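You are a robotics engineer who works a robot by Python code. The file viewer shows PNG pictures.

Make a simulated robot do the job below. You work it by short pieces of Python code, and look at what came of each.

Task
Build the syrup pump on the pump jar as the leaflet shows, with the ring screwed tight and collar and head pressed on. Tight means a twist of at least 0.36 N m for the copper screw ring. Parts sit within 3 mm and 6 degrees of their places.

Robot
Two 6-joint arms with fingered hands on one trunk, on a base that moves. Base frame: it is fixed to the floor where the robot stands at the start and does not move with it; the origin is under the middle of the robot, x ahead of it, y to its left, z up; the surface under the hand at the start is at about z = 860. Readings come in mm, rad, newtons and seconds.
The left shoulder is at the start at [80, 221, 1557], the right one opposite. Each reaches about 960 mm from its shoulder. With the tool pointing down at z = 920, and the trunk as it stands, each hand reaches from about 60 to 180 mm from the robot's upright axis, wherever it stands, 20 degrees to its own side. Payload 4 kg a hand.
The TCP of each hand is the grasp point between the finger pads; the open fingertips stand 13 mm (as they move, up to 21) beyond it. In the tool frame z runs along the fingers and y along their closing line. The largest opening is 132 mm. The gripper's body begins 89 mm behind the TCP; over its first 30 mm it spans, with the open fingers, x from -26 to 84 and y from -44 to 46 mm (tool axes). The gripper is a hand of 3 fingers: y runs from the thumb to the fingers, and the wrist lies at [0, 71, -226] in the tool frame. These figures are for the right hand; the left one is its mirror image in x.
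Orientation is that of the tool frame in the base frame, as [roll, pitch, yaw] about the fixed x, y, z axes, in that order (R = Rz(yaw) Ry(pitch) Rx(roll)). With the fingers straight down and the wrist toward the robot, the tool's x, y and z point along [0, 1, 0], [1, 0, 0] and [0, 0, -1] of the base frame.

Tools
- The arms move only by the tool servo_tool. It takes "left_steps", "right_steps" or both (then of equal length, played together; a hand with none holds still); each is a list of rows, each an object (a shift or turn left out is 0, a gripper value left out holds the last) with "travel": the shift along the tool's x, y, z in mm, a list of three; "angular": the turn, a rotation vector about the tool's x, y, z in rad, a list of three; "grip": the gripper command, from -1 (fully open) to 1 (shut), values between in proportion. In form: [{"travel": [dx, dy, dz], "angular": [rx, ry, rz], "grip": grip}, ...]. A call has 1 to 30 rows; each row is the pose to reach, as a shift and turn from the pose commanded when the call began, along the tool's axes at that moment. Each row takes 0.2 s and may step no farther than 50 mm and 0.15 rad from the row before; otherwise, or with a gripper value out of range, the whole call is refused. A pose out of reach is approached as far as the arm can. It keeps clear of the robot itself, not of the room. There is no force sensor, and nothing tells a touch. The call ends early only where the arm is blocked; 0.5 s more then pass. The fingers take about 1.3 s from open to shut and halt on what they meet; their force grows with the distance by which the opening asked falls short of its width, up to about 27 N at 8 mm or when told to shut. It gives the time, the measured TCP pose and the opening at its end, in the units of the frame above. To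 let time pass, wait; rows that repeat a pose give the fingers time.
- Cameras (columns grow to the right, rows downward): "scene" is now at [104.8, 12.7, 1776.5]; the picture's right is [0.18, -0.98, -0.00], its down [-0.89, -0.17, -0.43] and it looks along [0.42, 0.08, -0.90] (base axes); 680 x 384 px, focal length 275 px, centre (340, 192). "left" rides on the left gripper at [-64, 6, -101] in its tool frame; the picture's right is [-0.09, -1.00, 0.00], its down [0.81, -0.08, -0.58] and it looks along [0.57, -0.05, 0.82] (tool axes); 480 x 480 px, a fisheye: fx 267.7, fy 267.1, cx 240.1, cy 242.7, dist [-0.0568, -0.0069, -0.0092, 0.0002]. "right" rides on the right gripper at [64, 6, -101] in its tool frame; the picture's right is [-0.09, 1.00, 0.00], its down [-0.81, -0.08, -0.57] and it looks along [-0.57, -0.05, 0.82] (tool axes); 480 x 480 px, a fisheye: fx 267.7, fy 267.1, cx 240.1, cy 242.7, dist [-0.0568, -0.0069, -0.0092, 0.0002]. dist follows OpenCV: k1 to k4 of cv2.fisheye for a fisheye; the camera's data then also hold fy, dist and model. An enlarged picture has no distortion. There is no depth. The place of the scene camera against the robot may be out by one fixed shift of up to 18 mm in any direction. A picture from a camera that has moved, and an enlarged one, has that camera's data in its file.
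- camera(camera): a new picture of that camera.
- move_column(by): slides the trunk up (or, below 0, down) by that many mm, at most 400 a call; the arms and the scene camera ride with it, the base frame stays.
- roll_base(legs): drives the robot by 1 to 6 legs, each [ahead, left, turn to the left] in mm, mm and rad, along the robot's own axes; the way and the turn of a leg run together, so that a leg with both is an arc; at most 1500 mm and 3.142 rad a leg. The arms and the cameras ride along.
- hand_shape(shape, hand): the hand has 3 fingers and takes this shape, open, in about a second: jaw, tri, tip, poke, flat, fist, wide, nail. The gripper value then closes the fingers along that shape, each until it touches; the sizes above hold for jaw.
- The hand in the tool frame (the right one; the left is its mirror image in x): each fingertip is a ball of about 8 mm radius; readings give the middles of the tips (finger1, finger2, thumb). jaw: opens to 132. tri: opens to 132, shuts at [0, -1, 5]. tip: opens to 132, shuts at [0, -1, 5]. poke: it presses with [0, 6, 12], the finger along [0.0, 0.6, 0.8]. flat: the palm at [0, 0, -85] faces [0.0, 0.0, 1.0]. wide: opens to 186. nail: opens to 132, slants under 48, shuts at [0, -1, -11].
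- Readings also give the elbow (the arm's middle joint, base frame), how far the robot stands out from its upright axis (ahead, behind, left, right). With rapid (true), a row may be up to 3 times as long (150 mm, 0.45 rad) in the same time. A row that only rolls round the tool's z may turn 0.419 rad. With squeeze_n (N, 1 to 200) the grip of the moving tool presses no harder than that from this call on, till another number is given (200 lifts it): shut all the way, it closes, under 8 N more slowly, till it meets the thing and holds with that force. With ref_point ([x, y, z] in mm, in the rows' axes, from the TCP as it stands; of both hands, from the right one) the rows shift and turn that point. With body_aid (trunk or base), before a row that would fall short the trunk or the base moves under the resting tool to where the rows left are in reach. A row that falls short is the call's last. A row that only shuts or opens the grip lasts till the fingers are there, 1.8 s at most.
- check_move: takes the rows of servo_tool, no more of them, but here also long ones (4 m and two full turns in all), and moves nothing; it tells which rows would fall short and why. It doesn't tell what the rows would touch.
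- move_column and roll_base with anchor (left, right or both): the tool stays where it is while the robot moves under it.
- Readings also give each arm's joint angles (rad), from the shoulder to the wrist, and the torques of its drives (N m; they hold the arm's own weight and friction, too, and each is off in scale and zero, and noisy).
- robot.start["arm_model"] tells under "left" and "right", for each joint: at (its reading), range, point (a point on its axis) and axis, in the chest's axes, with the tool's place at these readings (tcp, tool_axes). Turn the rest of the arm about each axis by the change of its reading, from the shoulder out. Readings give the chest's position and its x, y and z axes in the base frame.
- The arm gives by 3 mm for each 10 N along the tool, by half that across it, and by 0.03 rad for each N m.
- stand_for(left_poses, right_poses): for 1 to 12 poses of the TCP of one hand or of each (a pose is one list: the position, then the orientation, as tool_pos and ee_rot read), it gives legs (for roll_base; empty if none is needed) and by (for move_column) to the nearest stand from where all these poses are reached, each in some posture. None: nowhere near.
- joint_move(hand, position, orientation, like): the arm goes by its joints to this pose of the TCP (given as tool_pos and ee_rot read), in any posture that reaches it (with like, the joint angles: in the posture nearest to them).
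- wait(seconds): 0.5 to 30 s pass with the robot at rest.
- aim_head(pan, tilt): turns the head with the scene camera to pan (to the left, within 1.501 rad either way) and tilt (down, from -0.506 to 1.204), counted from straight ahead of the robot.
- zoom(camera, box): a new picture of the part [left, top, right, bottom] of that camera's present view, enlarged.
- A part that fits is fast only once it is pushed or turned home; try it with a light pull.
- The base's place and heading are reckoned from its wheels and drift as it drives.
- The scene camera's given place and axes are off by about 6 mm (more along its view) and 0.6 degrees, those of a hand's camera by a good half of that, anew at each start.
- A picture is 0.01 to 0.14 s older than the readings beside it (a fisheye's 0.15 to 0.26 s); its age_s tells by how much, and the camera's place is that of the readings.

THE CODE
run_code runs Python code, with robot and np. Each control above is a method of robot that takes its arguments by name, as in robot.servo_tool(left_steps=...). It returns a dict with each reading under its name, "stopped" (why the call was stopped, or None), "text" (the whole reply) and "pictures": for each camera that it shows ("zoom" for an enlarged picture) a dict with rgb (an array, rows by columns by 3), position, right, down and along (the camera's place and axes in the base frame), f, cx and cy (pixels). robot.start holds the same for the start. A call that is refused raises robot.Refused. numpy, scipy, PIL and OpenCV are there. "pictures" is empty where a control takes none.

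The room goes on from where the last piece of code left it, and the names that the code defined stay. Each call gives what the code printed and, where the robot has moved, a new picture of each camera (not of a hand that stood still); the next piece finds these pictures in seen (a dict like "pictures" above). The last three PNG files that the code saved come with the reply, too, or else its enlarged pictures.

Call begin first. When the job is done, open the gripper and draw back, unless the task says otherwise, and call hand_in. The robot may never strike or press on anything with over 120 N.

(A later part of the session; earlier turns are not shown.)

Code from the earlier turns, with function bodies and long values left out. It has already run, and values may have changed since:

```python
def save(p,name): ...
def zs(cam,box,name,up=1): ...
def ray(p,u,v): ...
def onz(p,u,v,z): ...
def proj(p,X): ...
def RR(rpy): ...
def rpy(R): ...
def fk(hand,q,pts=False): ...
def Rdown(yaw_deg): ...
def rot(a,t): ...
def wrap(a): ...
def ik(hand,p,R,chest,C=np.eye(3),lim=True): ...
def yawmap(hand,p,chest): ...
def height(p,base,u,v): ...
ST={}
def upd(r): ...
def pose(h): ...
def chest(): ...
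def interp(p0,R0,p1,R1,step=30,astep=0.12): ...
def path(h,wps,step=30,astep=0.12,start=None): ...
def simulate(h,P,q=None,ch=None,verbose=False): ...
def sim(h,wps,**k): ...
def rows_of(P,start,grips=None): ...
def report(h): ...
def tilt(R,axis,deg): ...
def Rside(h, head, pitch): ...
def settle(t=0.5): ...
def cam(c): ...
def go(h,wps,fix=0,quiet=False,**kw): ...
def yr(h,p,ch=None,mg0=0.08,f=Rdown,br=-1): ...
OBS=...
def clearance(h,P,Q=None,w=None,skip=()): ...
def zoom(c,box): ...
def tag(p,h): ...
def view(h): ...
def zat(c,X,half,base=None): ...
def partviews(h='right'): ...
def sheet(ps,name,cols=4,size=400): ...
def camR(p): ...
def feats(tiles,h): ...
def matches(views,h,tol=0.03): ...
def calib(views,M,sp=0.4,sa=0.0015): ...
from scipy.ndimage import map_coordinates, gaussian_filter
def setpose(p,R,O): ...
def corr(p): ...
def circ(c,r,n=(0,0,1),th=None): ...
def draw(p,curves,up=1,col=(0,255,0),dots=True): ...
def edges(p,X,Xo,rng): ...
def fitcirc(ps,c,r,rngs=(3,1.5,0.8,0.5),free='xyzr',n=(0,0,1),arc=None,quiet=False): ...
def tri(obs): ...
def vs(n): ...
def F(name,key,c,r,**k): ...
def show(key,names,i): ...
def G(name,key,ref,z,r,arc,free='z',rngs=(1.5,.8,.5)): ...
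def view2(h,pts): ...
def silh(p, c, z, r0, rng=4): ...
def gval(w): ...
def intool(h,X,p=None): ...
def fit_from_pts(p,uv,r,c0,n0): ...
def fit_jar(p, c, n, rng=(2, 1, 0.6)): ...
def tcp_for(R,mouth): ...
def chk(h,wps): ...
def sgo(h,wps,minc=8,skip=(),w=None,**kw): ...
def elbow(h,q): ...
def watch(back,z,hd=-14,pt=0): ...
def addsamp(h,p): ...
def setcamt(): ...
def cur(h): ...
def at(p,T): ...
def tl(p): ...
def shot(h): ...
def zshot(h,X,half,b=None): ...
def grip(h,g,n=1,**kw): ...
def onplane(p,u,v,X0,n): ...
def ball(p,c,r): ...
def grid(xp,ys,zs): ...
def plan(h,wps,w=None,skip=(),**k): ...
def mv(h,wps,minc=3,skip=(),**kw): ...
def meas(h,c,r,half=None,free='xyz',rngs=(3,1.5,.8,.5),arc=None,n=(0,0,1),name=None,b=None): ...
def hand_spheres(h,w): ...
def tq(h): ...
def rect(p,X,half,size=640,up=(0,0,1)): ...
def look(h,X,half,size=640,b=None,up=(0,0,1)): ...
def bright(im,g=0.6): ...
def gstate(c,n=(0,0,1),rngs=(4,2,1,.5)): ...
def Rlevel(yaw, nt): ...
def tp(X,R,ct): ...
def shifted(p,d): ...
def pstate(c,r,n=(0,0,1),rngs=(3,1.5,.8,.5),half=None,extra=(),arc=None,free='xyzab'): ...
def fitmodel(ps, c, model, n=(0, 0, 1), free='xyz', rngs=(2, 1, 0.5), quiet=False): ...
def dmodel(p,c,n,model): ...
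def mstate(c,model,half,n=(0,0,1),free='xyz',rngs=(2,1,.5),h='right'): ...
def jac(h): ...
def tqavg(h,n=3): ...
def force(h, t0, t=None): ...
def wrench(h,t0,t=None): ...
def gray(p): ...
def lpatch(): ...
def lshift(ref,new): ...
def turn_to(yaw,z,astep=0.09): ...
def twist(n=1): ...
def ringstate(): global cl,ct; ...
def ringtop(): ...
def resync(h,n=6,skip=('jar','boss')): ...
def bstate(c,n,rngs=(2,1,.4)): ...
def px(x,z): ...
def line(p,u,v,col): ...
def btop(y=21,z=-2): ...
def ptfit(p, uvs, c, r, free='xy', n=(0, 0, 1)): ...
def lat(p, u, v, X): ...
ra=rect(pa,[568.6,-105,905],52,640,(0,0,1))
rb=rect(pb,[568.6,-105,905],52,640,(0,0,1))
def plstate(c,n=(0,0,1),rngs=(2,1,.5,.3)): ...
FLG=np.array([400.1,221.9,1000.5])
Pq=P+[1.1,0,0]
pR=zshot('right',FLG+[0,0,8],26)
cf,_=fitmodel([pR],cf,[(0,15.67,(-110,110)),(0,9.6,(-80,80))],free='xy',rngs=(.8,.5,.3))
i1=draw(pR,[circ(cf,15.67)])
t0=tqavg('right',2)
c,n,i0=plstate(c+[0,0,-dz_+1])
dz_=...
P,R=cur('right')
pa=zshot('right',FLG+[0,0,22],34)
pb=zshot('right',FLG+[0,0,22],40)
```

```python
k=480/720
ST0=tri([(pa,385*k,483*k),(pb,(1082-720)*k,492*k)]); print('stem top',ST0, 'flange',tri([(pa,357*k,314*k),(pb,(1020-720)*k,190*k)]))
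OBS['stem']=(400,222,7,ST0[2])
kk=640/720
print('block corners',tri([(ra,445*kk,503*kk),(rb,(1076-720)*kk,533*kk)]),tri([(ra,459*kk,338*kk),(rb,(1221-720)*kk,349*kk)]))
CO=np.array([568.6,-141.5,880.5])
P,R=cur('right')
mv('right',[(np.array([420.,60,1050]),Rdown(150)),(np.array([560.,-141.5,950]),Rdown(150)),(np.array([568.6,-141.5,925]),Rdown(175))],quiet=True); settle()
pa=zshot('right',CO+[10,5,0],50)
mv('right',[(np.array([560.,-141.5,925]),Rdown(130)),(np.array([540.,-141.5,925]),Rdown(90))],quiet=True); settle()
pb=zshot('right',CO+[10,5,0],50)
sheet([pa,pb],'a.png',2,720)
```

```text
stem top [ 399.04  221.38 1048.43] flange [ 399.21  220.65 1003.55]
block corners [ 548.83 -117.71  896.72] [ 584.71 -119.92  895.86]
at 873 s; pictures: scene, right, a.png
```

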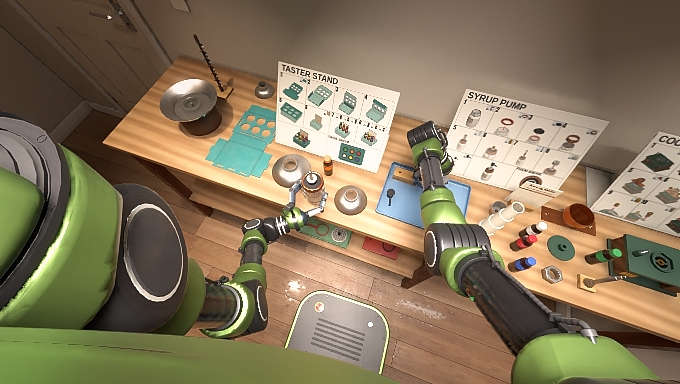

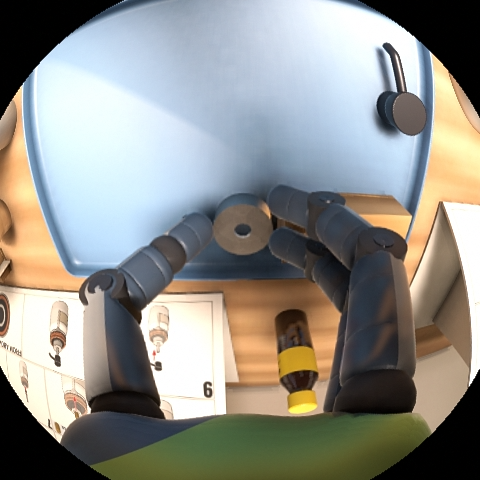

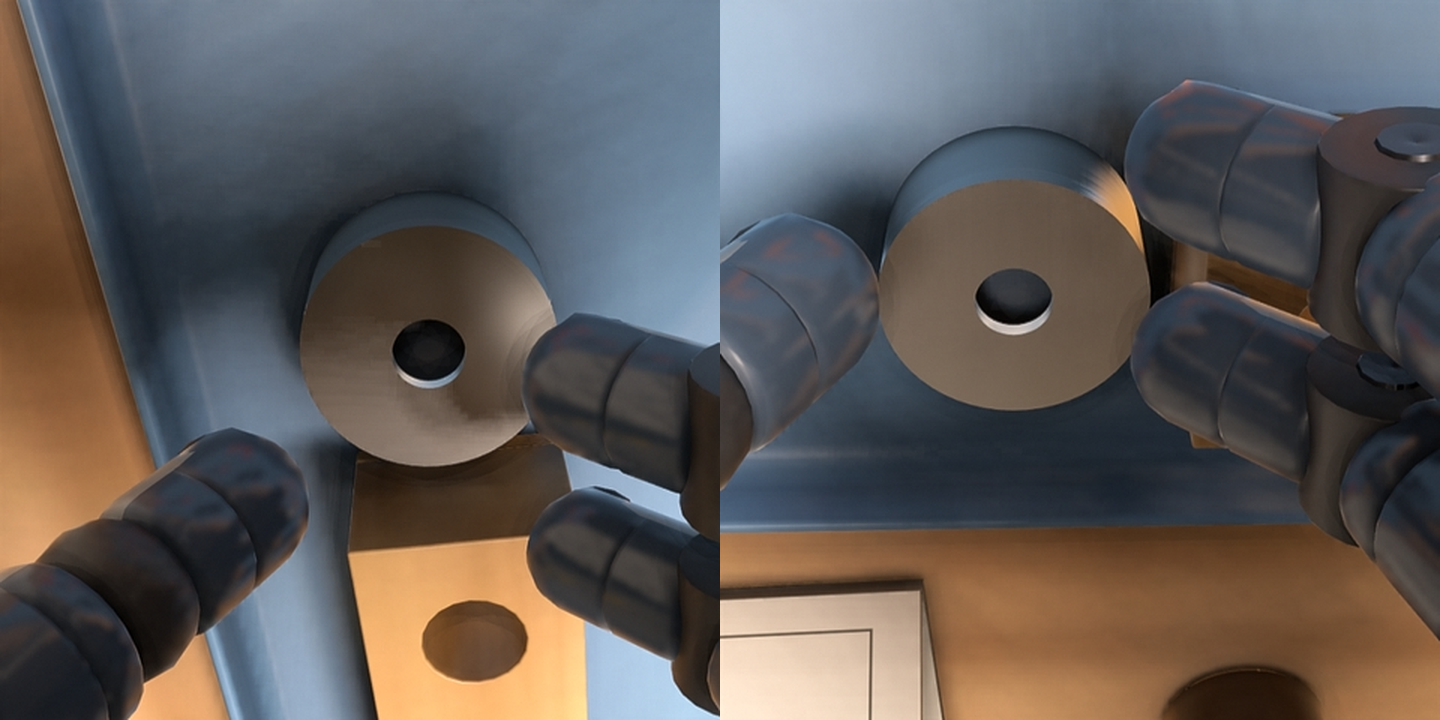

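```python
c0=tri([(pa,428*k,353*k),(pb,(1014-720)*k,301*k)]); print(c0)
xc=fitcirc([pa,pb],c0,19.7,free='xyzr',rngs=(2,1,.5,.3))
xh=fitcirc([pa,pb],xc[:3],5.6,free='r',rngs=(.5,.3))
for p_ in (pa,pb): 
    fitcirc([p_],xc[:3],xc[3],free='xyz',rngs=(1.5,.7,.3))
    fitcirc([p_],xc[:3]-[0,0,17],xc[3],free='z',rngs=(2,1,.5),arc=(-50,50))
print('rim outer',[onz(pa,u*k,v*k,880).round(1) for u,v in ((20,0),(85,220),(150,465))],[onz(pb,u*k,v*k,880).round(1) for u,v in ((10,533),(550,525))])
print('block corner',onz(pa,349*k,553*k,896))
print(yr('right',[568.6,-141.5,882]))
```

```text
[ 567.54 -143.02  882.45]
circle [ 567.46 -144.05  881.11   19.71] tilt [0. 0.] med 0.02 111
circle [ 567.46 -144.05  881.11    5.64] tilt [0. 0.] med 0.02 114
circle [ 567.4  -143.9   879.41   19.71] tilt [0. 0.] med 0.07 19
circle [ 567.46 -144.05  864.86   19.71] tilt [0. 0.] med 0.07 19
circle [ 567.47 -144.05  881.11   19.71] tilt [0. 0.] med 0.02 99
circle [ 567.46 -144.05  863.82   19.71] tilt [0. 0.] med 0.02 63
rim outer [array([ 611.6, -197.6,  880. ]), array([ 613.3, -169.4,  880. ]), array([ 616.9, -129.1,  880. ])] [array([ 609.7, -195.3,  880. ]), array([ 615.5, -105.3,  880. ])]
block corner [ 585.15 -117.    896.  ]
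[[100, 180], [195, 275]]
at 873 s; pictures: none, as the robot has not moved
```

```python
CO=xc[:3].copy(); COL=[(0,19.71,None),(0,5.64,None)]
Rc_=Rdown(174); gc=np.array([0.5,0.8,0.6])
grip('right',gval(38),n=1)
Pg,_=tp(CO,Rc_,gc)
mv('right',[(Pg+[0,0,45],Rdown(130)),(Pg+[0,0,40],Rc_),(Pg+[0,0,22],Rc_)],skip=('collar','block1'),quiet=True); settle()
CO,n,im=mstate(CO,COL,32,free='xyz',rngs=(3,2,1,.5))
Pg,_=tp(CO,Rc_,gc); t0=None
for dz_ in (16,11,7,3,0):
    mv('right',[(Pg+[0,0,dz_],Rc_)],skip=('collar','block1'),quiet=True,minc=0)
    if t0 is None: t0=tq('right')
    F_=force('right',t0); print(dz_,F_)
    if F_[2]>4: break
CO,n,im=mstate(CO,COL,45,free='xyz',rngs=(2,1,.5))
sheet([bright(np.array(im))],'a.png',1,800)
```

```text
fit [ 567.78 -142.13  880.74] tilt [0. 0.] med 0.02 206
  in tool [-1.44  0.69 22.97] [ 0.  0. -1.] w 37.4
16 [-0. -0. -0.]
11 [-0.48 -0.13  0.74]
7 [ 0.39 -0.01 -0.61]
3 [-0.43  0.31  0.16]
0 [-0.68 -0.04  0.95]
fit [ 567.65 -142.45  881.27] tilt [0. 0.] med 0.03 213
  in tool [0.83 0.89 0.07] [ 0.  0. -1.] w 37.4
at 884 s; pictures: scene, right, a.png
```

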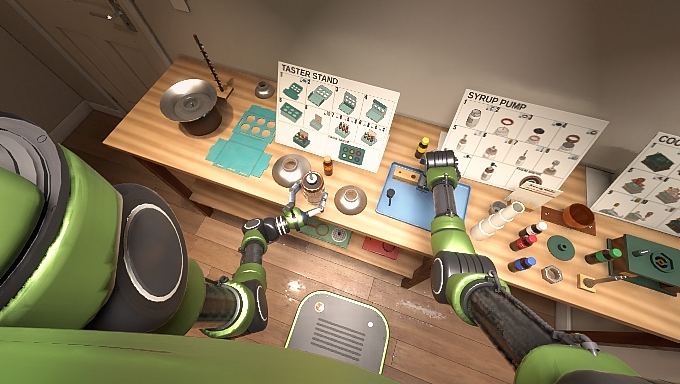

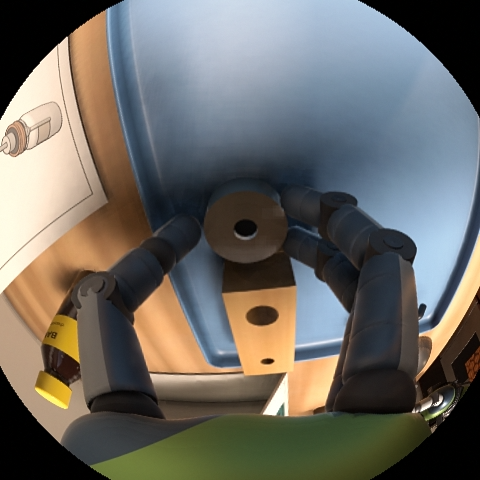

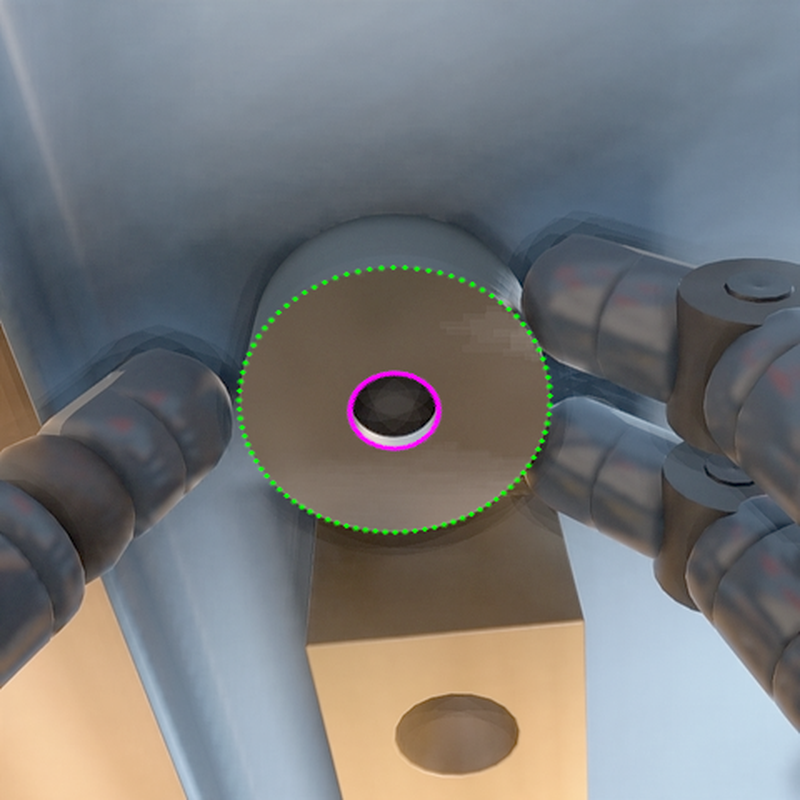

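```python
COL3=[(0,19.71,None),(0,5.64,None),(-17.2,19.71,(-55,55))]
def costate(c,n=(0,0,1),rngs=(2,1,.5,.3),model=COL3):
    p=zshot('right',np.array(c)-[0,0,5],30); c,n=fitmodel([p],c,model,n,'xyzab',rngs); T=cur('right')
    print('  top in tool',intool('right',c,T),(n@T[1]).round(3).tolist(),'w',ST['right_gripper_width']); return c,n,bright(np.array(dmodel(p,c,n,model)))
grip('right',1,n=1,squeeze_n=4); grip('right',1,n=1,squeeze_n=9); settle(); print(ST['right_fingertips'])
c,n,i0=costate(CO)
P,R=cur('right'); mv('right',[(P+[-1,-3,5],R),(P+[-6,-8,40],R)],skip=('collar','block1'),step=8,quiet=True,minc=0); settle(1)
c,n,i1=costate(c+[-6,-8,40],n)
settle(3)
c,n,i2=costate(c,n)
sheet([i0,i1,i2],'a.png',3,600)
```

```text
[[10.8, 23.6, 5.3], [-12.1, 23.0, 5.1], [0.3, -24.3, 2.9]]
fit [ 568.65 -142.06  881.62] tilt [-1.27 -1.1 ] med 0.02 217
  top in tool [ 0.34 -0.06 -0.28] [0.021, 0.02, -1.0] w 32.4
fit [ 562.66 -150.13  921.71] tilt [-1.24 -0.86] med 0.02 236
  top in tool [ 0.41 -0.07 -0.37] [0.017, 0.02, -1.0] w 32.4
fit [ 562.67 -150.11  921.62] tilt [-1.21 -0.86] med 0.02 236
  top in tool [ 0.38 -0.09 -0.28] [0.017, 0.02, -1.0] w 32.4
at 893 s; pictures: scene, right, a.png
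```

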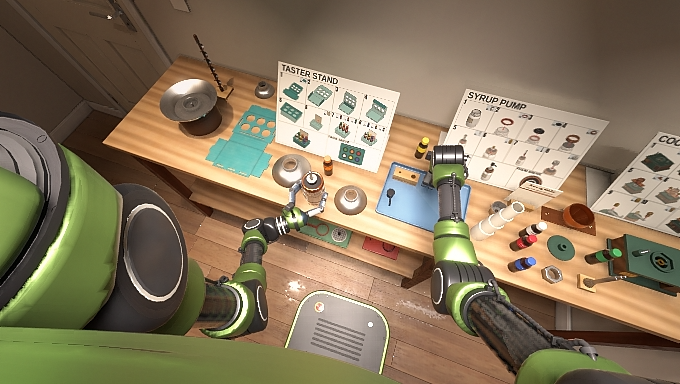

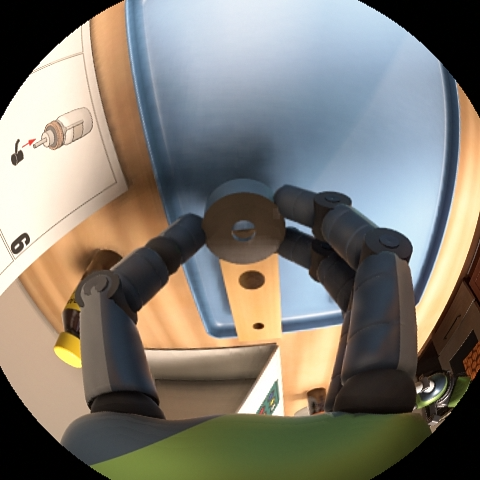

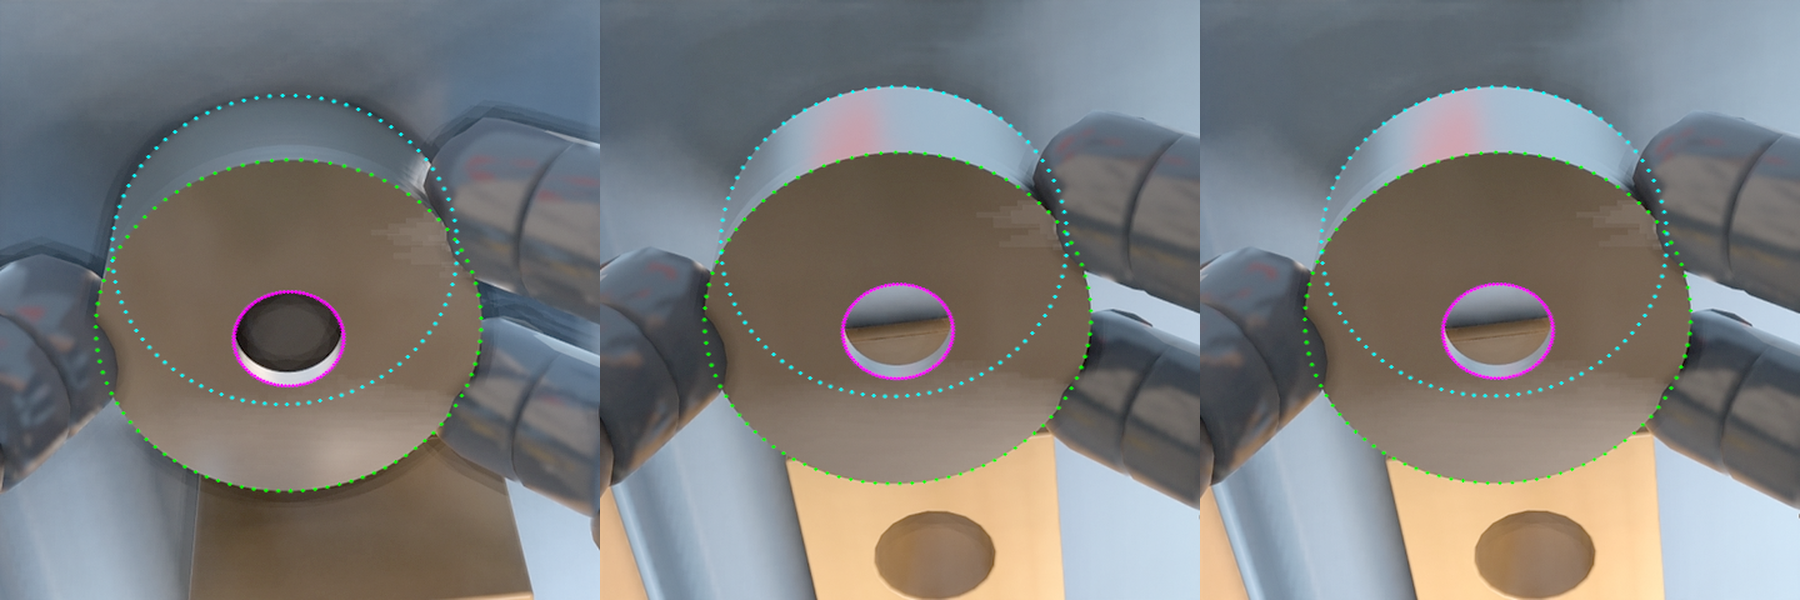

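```python
OBS.pop('collar',None)
T=cur('right'); ctop=intool('right',c,T); ntc=n@T[1]
Rj=Rlevel(175,ntc)
Ph,_=tp([400,222,1076],Rj,ctop); off=-Rj[:,0]*np.array([1,1,0])*26
P,R=cur('right')
mv('right',[(P+[-30,10,60],Rdown(165)),(np.array([450.,60,1085]),Rlevel(160,ntc)),(Ph+[0,0,12],Rj),(Ph+off,Rj)],skip=('jar','boss'),step=20,quiet=True); settle(1)
pa=zshot('right',[400,222,1022],32)
T=cur('right'); c,n,i0=costate(T[0]+T[1]@ctop)
sheet([pa,i0],'a.png',2,720)
```

```text
fit [ 402.82  248.   1076.1 ] tilt [0.77 1.06] med 0.01 226
  top in tool [ 0.23 -0.63 -0.39] [-0.003, 0.008, -1.0] w 32.0
at 901 s; pictures: scene, right, a.png
```

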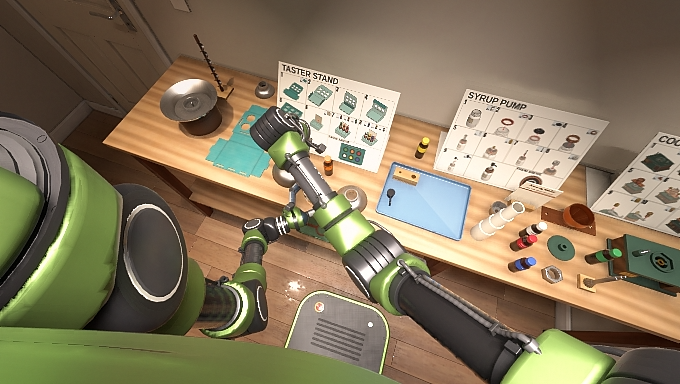

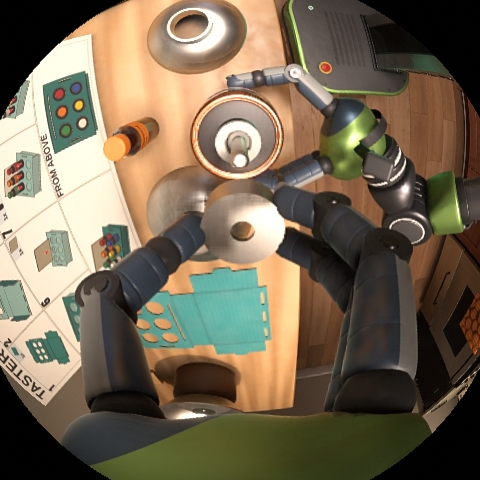

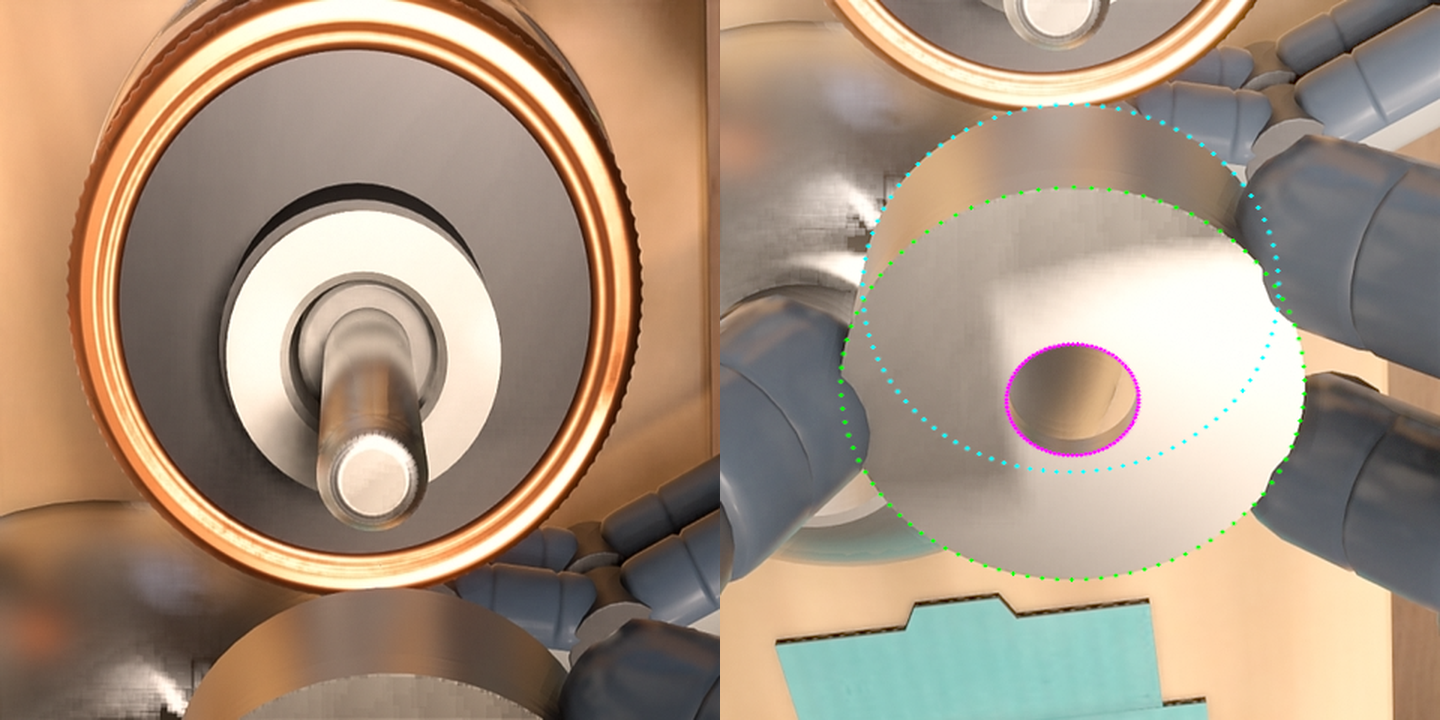

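```python
cf=ptfit(pa,[(226*k,350*k),(365*k,210*k),(501*k,350*k),(365*k,272*k,0,9.6),(280*k,355*k,0,9.6)],FLG,15.67)
cf,_=fitmodel([pa],cf,[(0,15.67,(-140,140)),(0,9.6,(-110,110))],free='xyz',rngs=(.6,.4,.3))
for dz_ in (44,46,48): print(dz_,onz(pa,374*k,480*k,cf[2]+dz_)-cf)
sh_=ptfit(pa,[(298*k,345*k),(365*k,283*k-4*0),(434*k,345*k)],cf-[0,0,5],8.14)
stop=onz(pa,374*k,480*k,cf[2]+45.5)
T=cur('right'); ctop=intool('right',c,T); ntc=n@T[1]; Rj=Rlevel(175,ntc)
mv('right',[tp(stop+[0,0,24],Rj,ctop)],skip=('jar','boss','stem'),step=10,quiet=True)
mv('right',[tp(stop+[0,0,14],Rj,ctop),tp(stop+[0,0,7],Rj,ctop)],skip=('jar','boss','stem'),step=6,quiet=True); settle()
T=cur('right'); c,n,i0=costate(T[0]+T[1]@ctop,model=[COL3[0],COL3[2]])
pb=zshot('right',c-[0,0,3],10); pc_=zshot('right',cf,30)
sheet([i0,bright(pb['rgb']),pc_],'a.png',3,600)
```

```text
ptfit [ 399.81  223.07 1000.5 ] [ 0.04  0.07  0.01 -0.07 -0.03]
fit [ 399.83  223.1  1000.44] tilt [0. 0.] med 0.02 166
44 [-0.51  0.53 44.  ]
46 [-0.59 -0.05 46.  ]
48 [-0.67 -0.63 48.  ]
ptfit [399.63 223.75 995.44] [-0.07  0.03 -0.07]
fit [ 399.24  223.19 1052.95] tilt [-0.02 -0.05] med 0.01 126
  top in tool [ 0.24 -0.62 -0.4 ] [-0.002, 0.008, -1.0] w 32.0
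at 905 s; pictures: scene, right, a.png
```

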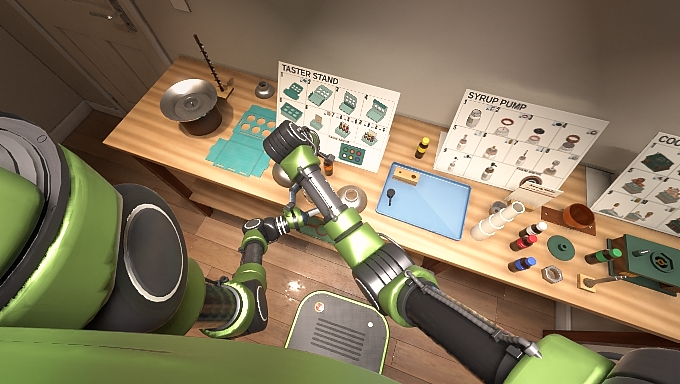

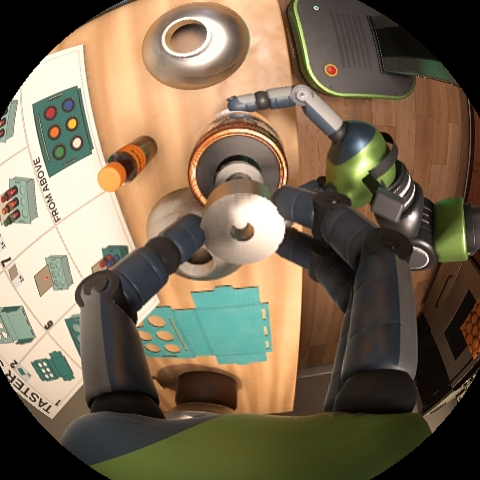

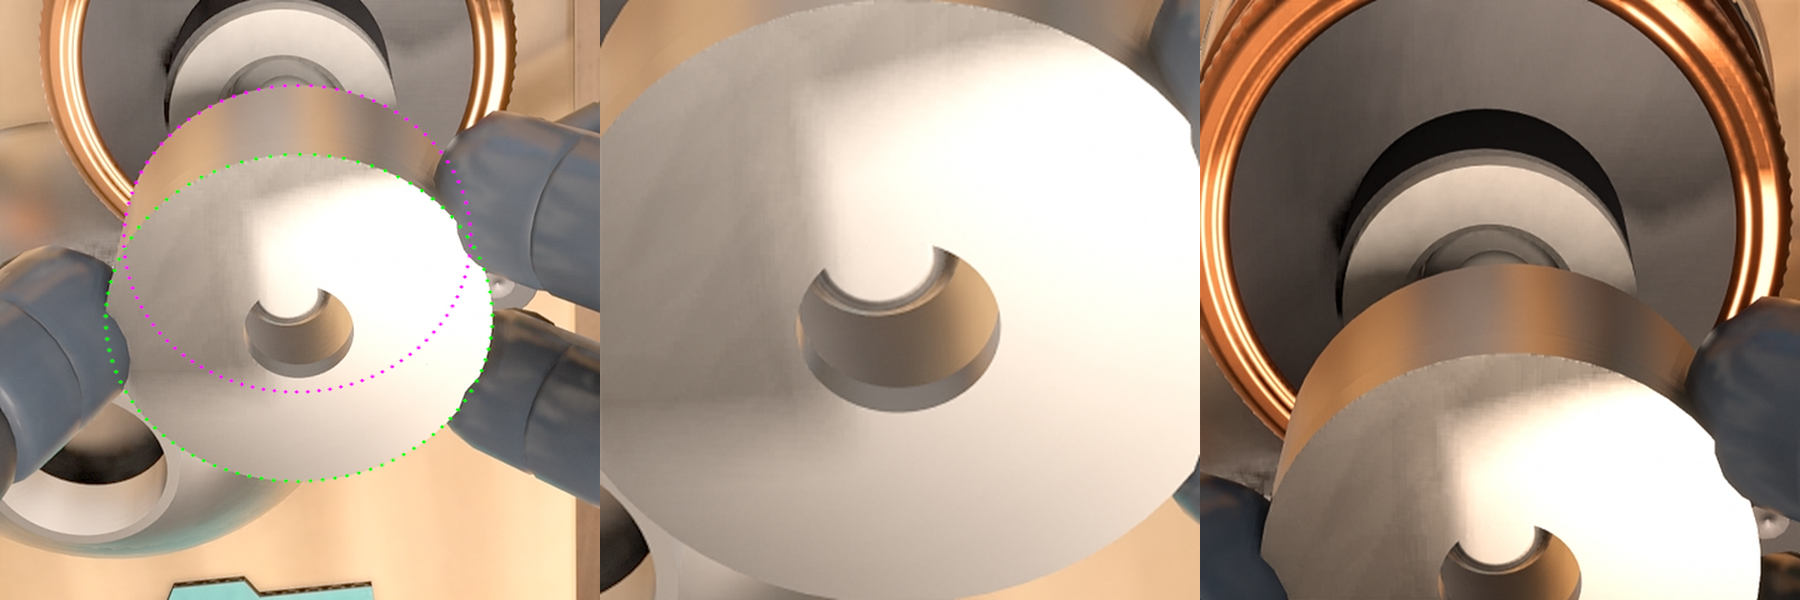

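```python
k=.8
cf2=ptfit(pc_,[(288*k,166*k),(145*k,295*k),(432*k,280*k),(190*k,205*k),(288*k,224*k,0,9.6)],cf,15.67)
cf2,_=fitmodel([pc_],cf2,[(0,15.67,(-75,75)),(0,9.6,(-50,50))],free='xy',rngs=(.5,.4,.3))
s2=ptfit(pb,[(280*k,302*k),(229*k,268*k),(334*k,255*k),(245*k,290*k),(318*k,287*k)],cf2+[0,0,45.5],3.5)
print('collar-stem',c-s2,'collar-flange',c-cf2)
```

```text
ptfit [ 400.72  222.45 1000.44] [ 0.06 -0.23 -0.31 -0.13  0.14]
fit [ 400.71  222.32 1000.44] tilt [0. 0.] med 0.01 80
ptfit [ 400.15  221.93 1045.94] [ 0.19 -0.3  -0.28 -0.02 -0.  ]
collar-stem [-0.91  1.26  7.01] collar-flange [-1.46  0.87 52.51]
at 905 s; pictures: none, as the robot has not moved
```

```python
P,R=cur('right'); Pq=P+[0.9,-1.0,0]
mv('right',[(Pq+[0,0,-1.5],R)],skip=('jar','boss','stem'),quiet=True); t0=tqavg('right',2)
ims=[bright(zshot('right',c-[0,0,3],10)['rgb'])]
for dz_ in (3.5,5,6.5,8,11,16):
    mv('right',[(Pq+[0,0,-dz_],R)],skip=('jar','boss','stem'),quiet=True); F_=force('right',t0); print(dz_,F_)
    if F_[2]>2.2: break
T=cur('right'); c,n,i0=costate(T[0]+T[1]@ctop,model=[COL3[0],COL3[2]])
sheet(ims+[i0],'a.png',2,640)
```

```text
3.5 [-0.23 -0.18  0.29]
5 [0.15 0.27 0.16]
6.5 [0.2  0.41 0.08]
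8 [0.14 0.01 0.06]
11 [-0.01 -0.2   0.01]
16 [-0.02  0.02  0.63]
fit [ 400.15  222.2  1036.94] tilt [ 0.01 -0.07] med 0.01 126
  top in tool [ 0.23 -0.63 -0.4 ] [-0.001, 0.008, -1.0] w 32.0
at 913 s; pictures: scene, right, a.png
```

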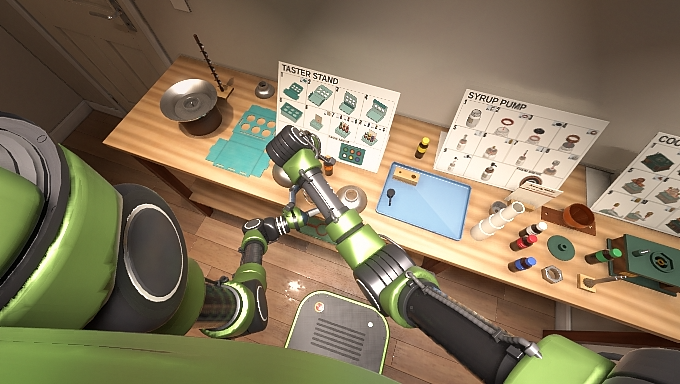

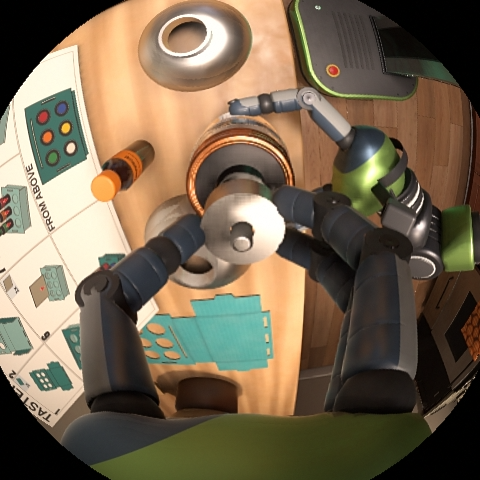

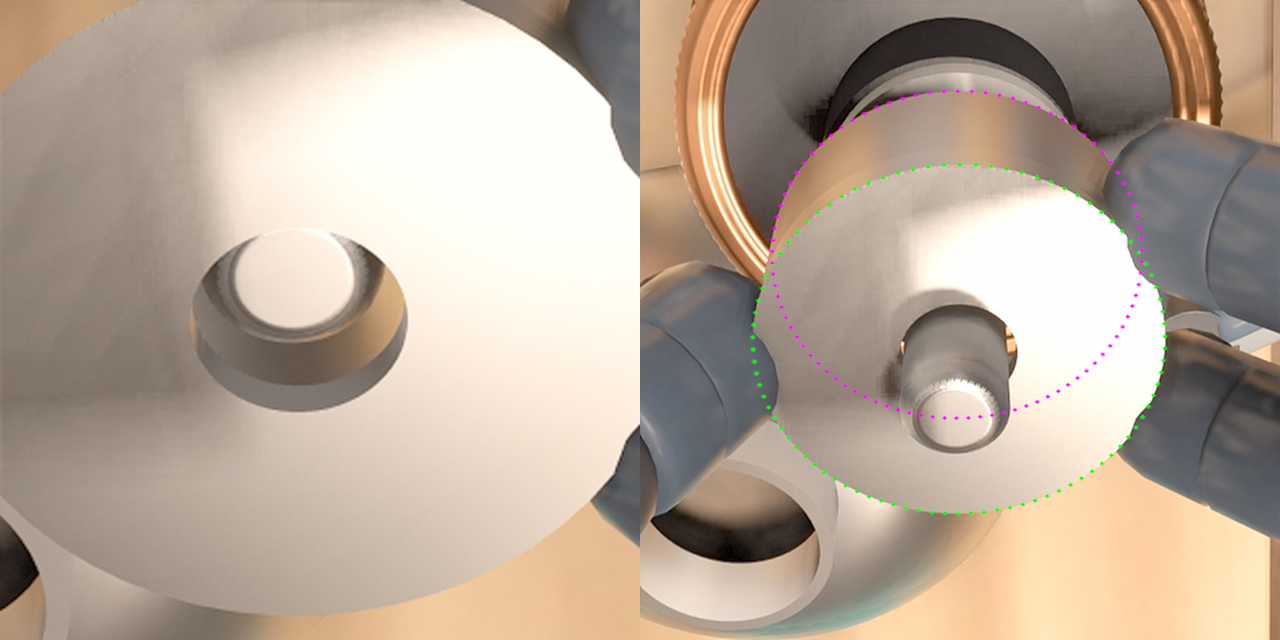

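```python
Pq=Pq+[0.4,0,0]
for dz_ in (22,28,32):
    mv('right',[(Pq+[0,0,-dz_],R)],skip=('jar','boss','stem'),quiet=True); F_=force('right',t0); print(dz_,F_)
    if F_[2]>2.2: break
T=cur('right'); c,n,i0=costate(T[0]+T[1]@ctop,model=[COL3[0],COL3[2]])
pL=zshot('left',FLG+[0,0,4],28); pR=zshot('right',FLG+[0,0,0],36)
sheet([i0,pR,bright(pL['rgb'])],'a.png',3,600)
```

```text
22 [0.01 0.29 0.22]
28 [-0.12  0.27  0.21]
32 [-0.04  0.16  0.15]
fit [ 400.55  222.2  1020.92] tilt [ 0.09 -0.  ] med 0.01 119
  top in tool [ 0.22 -0.63 -0.37] [-0.003, 0.006, -1.0] w 32.0
at 916 s; pictures: scene, right, a.png
```

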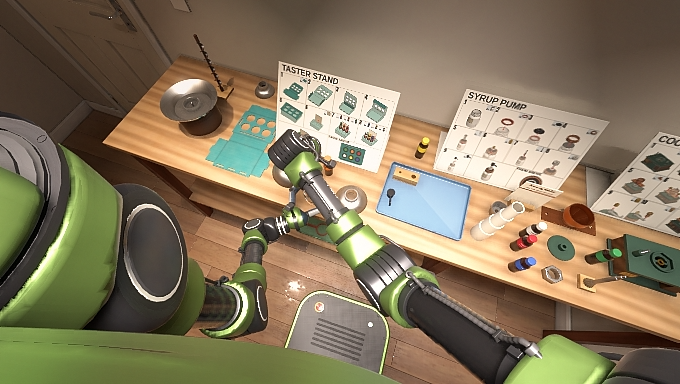

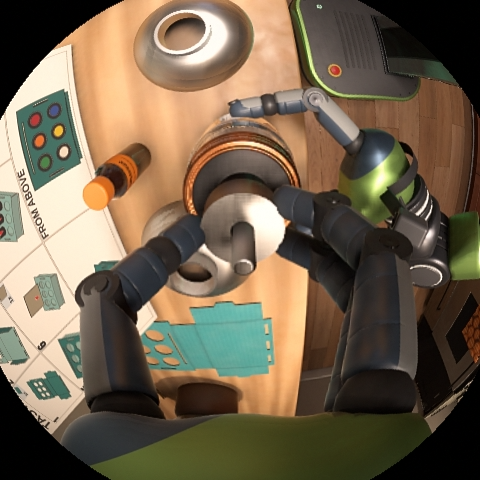

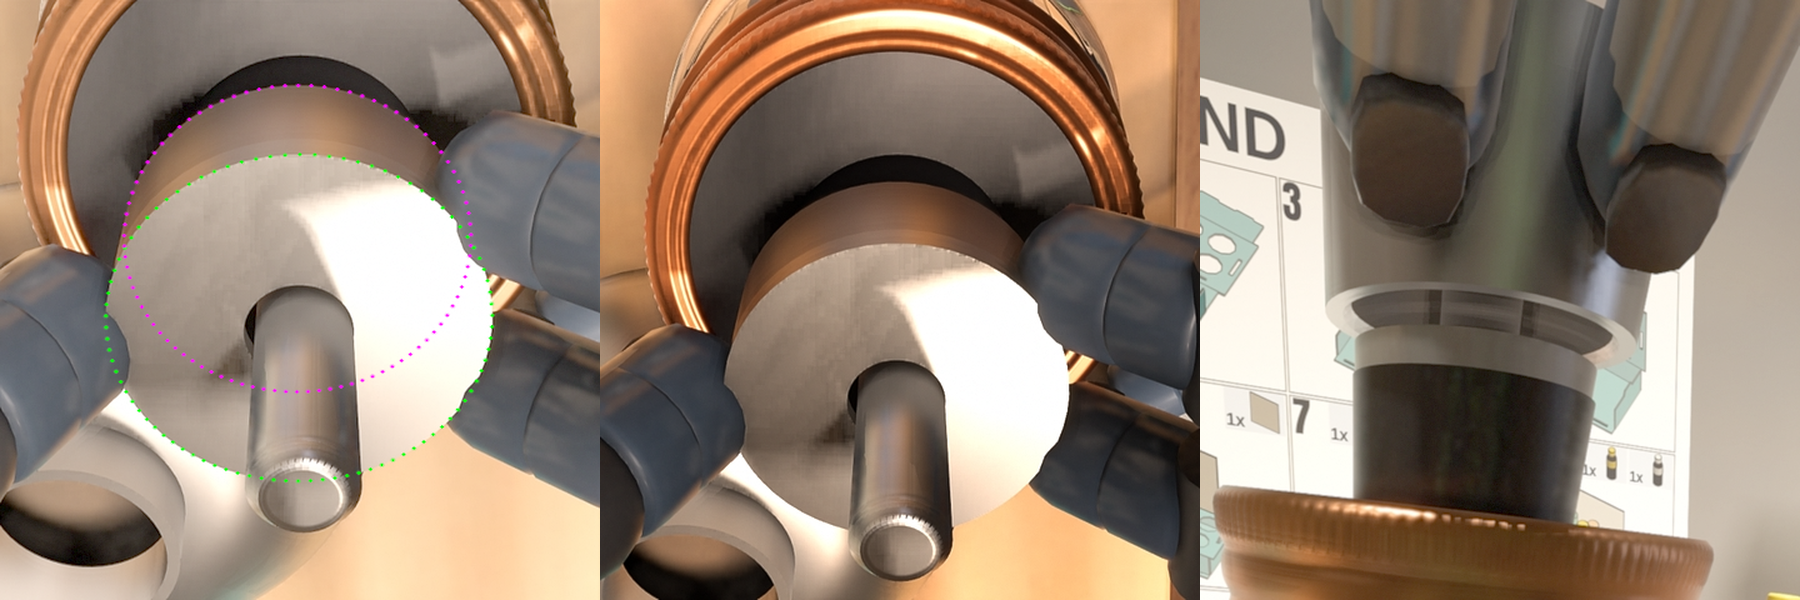

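```python
Pq=Pq+[-0.4,0.2,0]
for dz_ in np.arange(33.5,52,1.5):
    mv('right',[(Pq+[0,0,-dz_],R)],skip=('jar','boss','stem'),quiet=True); F_=force('right',t0); print(dz_,round(1052.95-dz_,1),F_)
    if F_[2]>3.5: break
T=cur('right'); c,n,i0=costate(T[0]+T[1]@ctop,model=[COL3[0],COL3[2]])
pL=zshot('left',FLG+[0,0,0],28)
sheet([i0,bright(pL['rgb'])],'a.png',2,640)
```

```text
33.5 1019.4 [ 0.28 -0.23  0.29]
35.0 1018.0 [-0.11 -0.07  0.52]
36.5 1016.4 [0.04 0.25 0.67]
38.0 1015.0 [0.25 0.32 0.07]
39.5 1013.4 [ 0.59 -0.39  0.09]
41.0 1012.0 [ 0.01 -0.22  0.22]
42.5 1010.4 [ 0.2   0.26 -0.12]
44.0 1009.0 [-0.04  0.04  0.17]
45.5 1007.4 [ 0.18 -0.55  0.24]
47.0 1006.0 [ 0.04  0.4  -0.14]
48.5 1004.4 [ 0.17 -0.58  1.82]
50.0 1003.0 [-0.74 -0.45  4.2 ]
fit [ 400.25  222.35 1003.18] tilt [ 0.33 -0.13] med 0.02 100
  top in tool [ 0.27 -0.73 -0.64] [-0.001, 0.002, -1.0] w 31.4
at 928 s; pictures: scene, right, a.png
```

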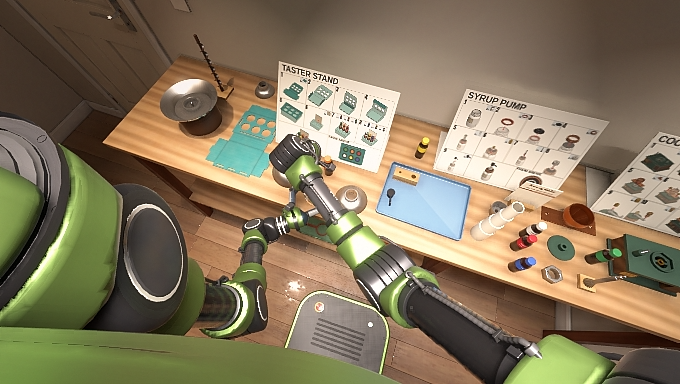

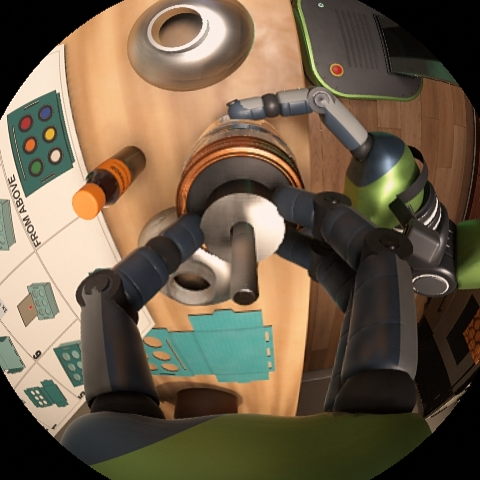

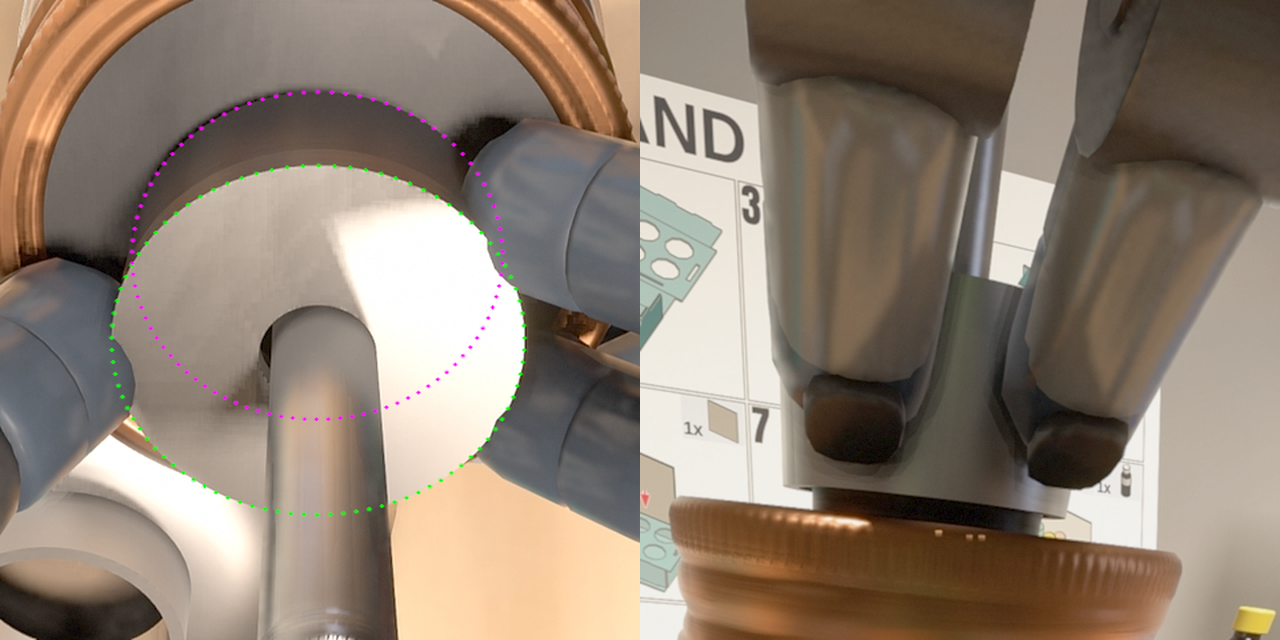

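```python
grip('right',gval(44),n=2); settle()
P,R=cur('right')
mv('right',[(P+[0,0,24],R)],skip=('jar','boss','stem'),quiet=True); settle()
pL0=zshot('left',FLG+[0,0,-4],26)
c,n,i0=costate(c+[0,0,1],model=[COL3[0],COL3[2]])
CT0=c.copy()
rL=rect(pL0,FLG+[0,0,-4],24,720,(0,0,1))
sheet([i0,bright(rL['rgb'])],'a.png',2,720)
```

```text
fit [ 400.47  222.61 1005.18] tilt [-0.04 -0.27] med 0.01 116
  top in tool [ 0.05 -1.09 21.36] [0.002, 0.008, -1.0] w 43.5
at 932 s; pictures: scene, right, a.png
```

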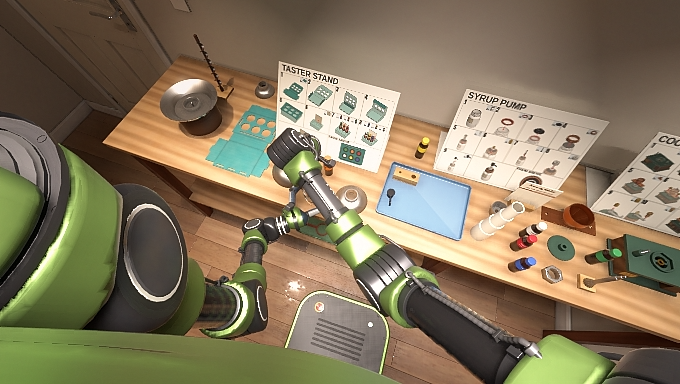

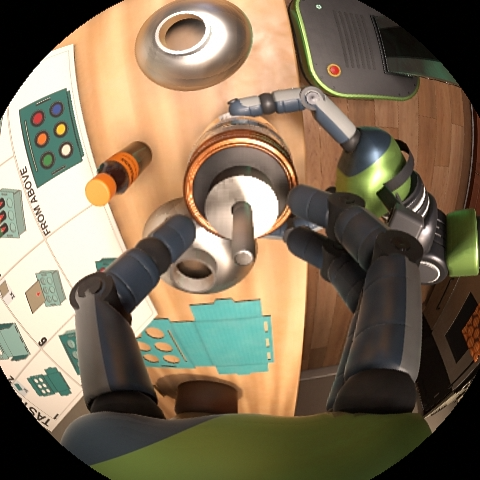

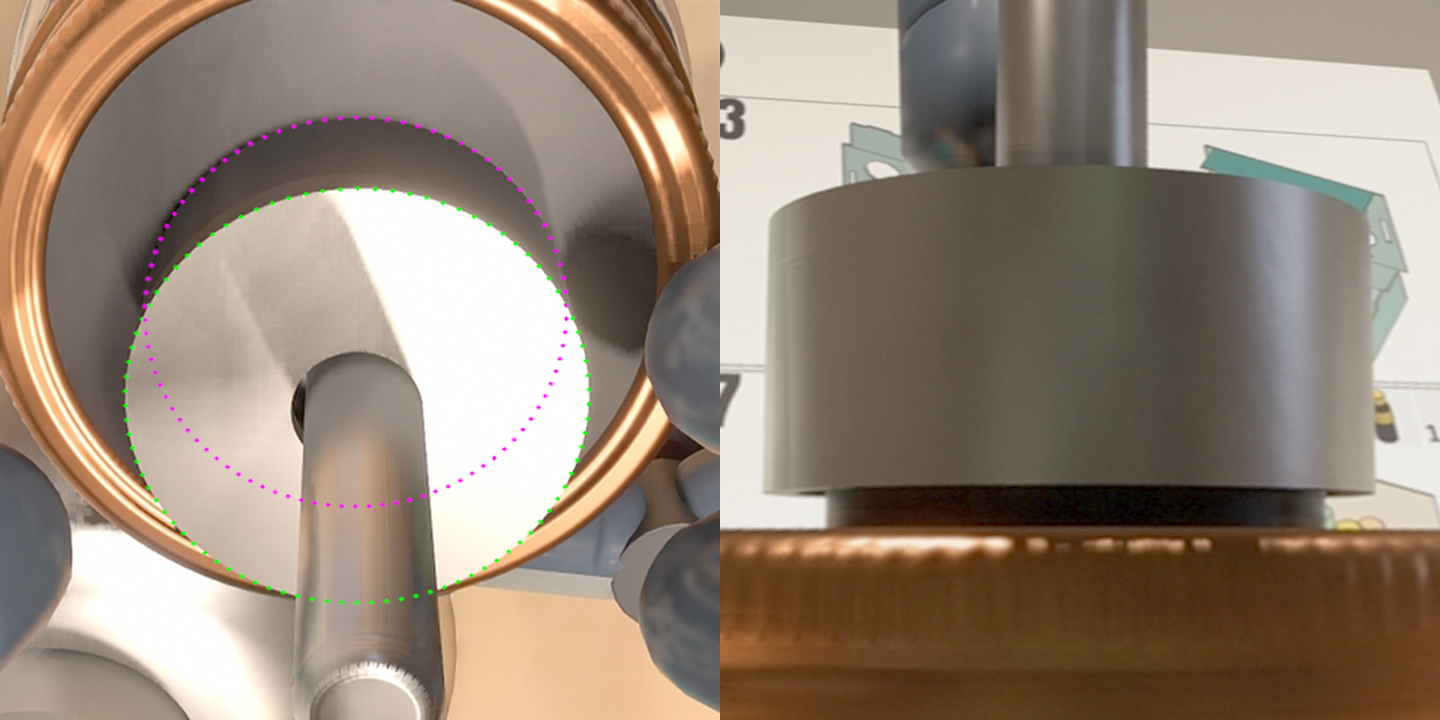

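```python
def gap(h_=24):
    p=zshot('left',FLG+[0,0,-4],26); r_=rect(p,FLG+[0,0,-4],24,720,(0,0,1)); g=bright(r_['rgb']).astype(float)
    col=g[:,330:400].mean((1,2)); col=gaussian_filter(col,1.5); d=np.diff(col)
    a=440+np.argmin(d[440:560]); b=a+np.argmax(d[a:570]); return (b-a)/15.0,a,b,bright(r_['rgb'])
print(gap()[:3])
Rk=Rdown(175); Pk,_=tp([CT0[0]-0.2,CT0[1],CT0[2]],Rk,np.array([0,3.0,15.0]))
mv('right',[(Pk+[0,0,5],Rk)],skip=('jar','boss','stem'),quiet=True)
grip('right',gval(7.5),n=2,squeeze_n=200); settle(); print(ST['right_fingertips'],ST['right_gripper_width'])
mv('right',[(Pk+[0,0,2.5],Rk)],skip=('jar','boss','stem'),quiet=True); t0=tqavg('right',2)
i0=zshot('right',CT0,32)
ims=[]
for dz_ in (-1,0.5,2,3.5,5):
    mv('right',[(Pk+[0,0,-dz_],Rk)],skip=('jar','boss','stem'),quiet=True); F_=force('right',t0); g_=gap(); print(dz_,F_,g_[:3]); ims.append(g_[3])
    if F_[2]>25: break
print(ST['right_fingertips'])
sheet([i0,ims[0],ims[-1]],'a.png',3,600)
```

```text
(np.float64(2.7333333333333334), np.int64(484), np.int64(525))
[[12.2, 12.0, 5.0], [-11.6, 12.2, 5.2], [-0.3, -12.7, 4.0]] 7.5
-1 [-0.12 -0.4   0.55] (np.float64(2.8), np.int64(484), np.int64(526))
0.5 [-0.29 -0.24  0.6 ] (np.float64(2.8), np.int64(484), np.int64(526))
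2 [-1.15 -0.1   2.75] (np.float64(2.8), np.int64(484), np.int64(526))
3.5 [-0.41 -0.5   6.58] (np.float64(2.8666666666666667), np.int64(483), np.int64(526))
5 [-0.66 -0.6   7.68] (np.float64(2.8666666666666667), np.int64(483), np.int64(526))
[[12.2, 12.0, 5.0], [-11.6, 12.2, 5.2], [-0.5, -13.8, 3.9]]
at 943 s; pictures: scene, right, a.png
```

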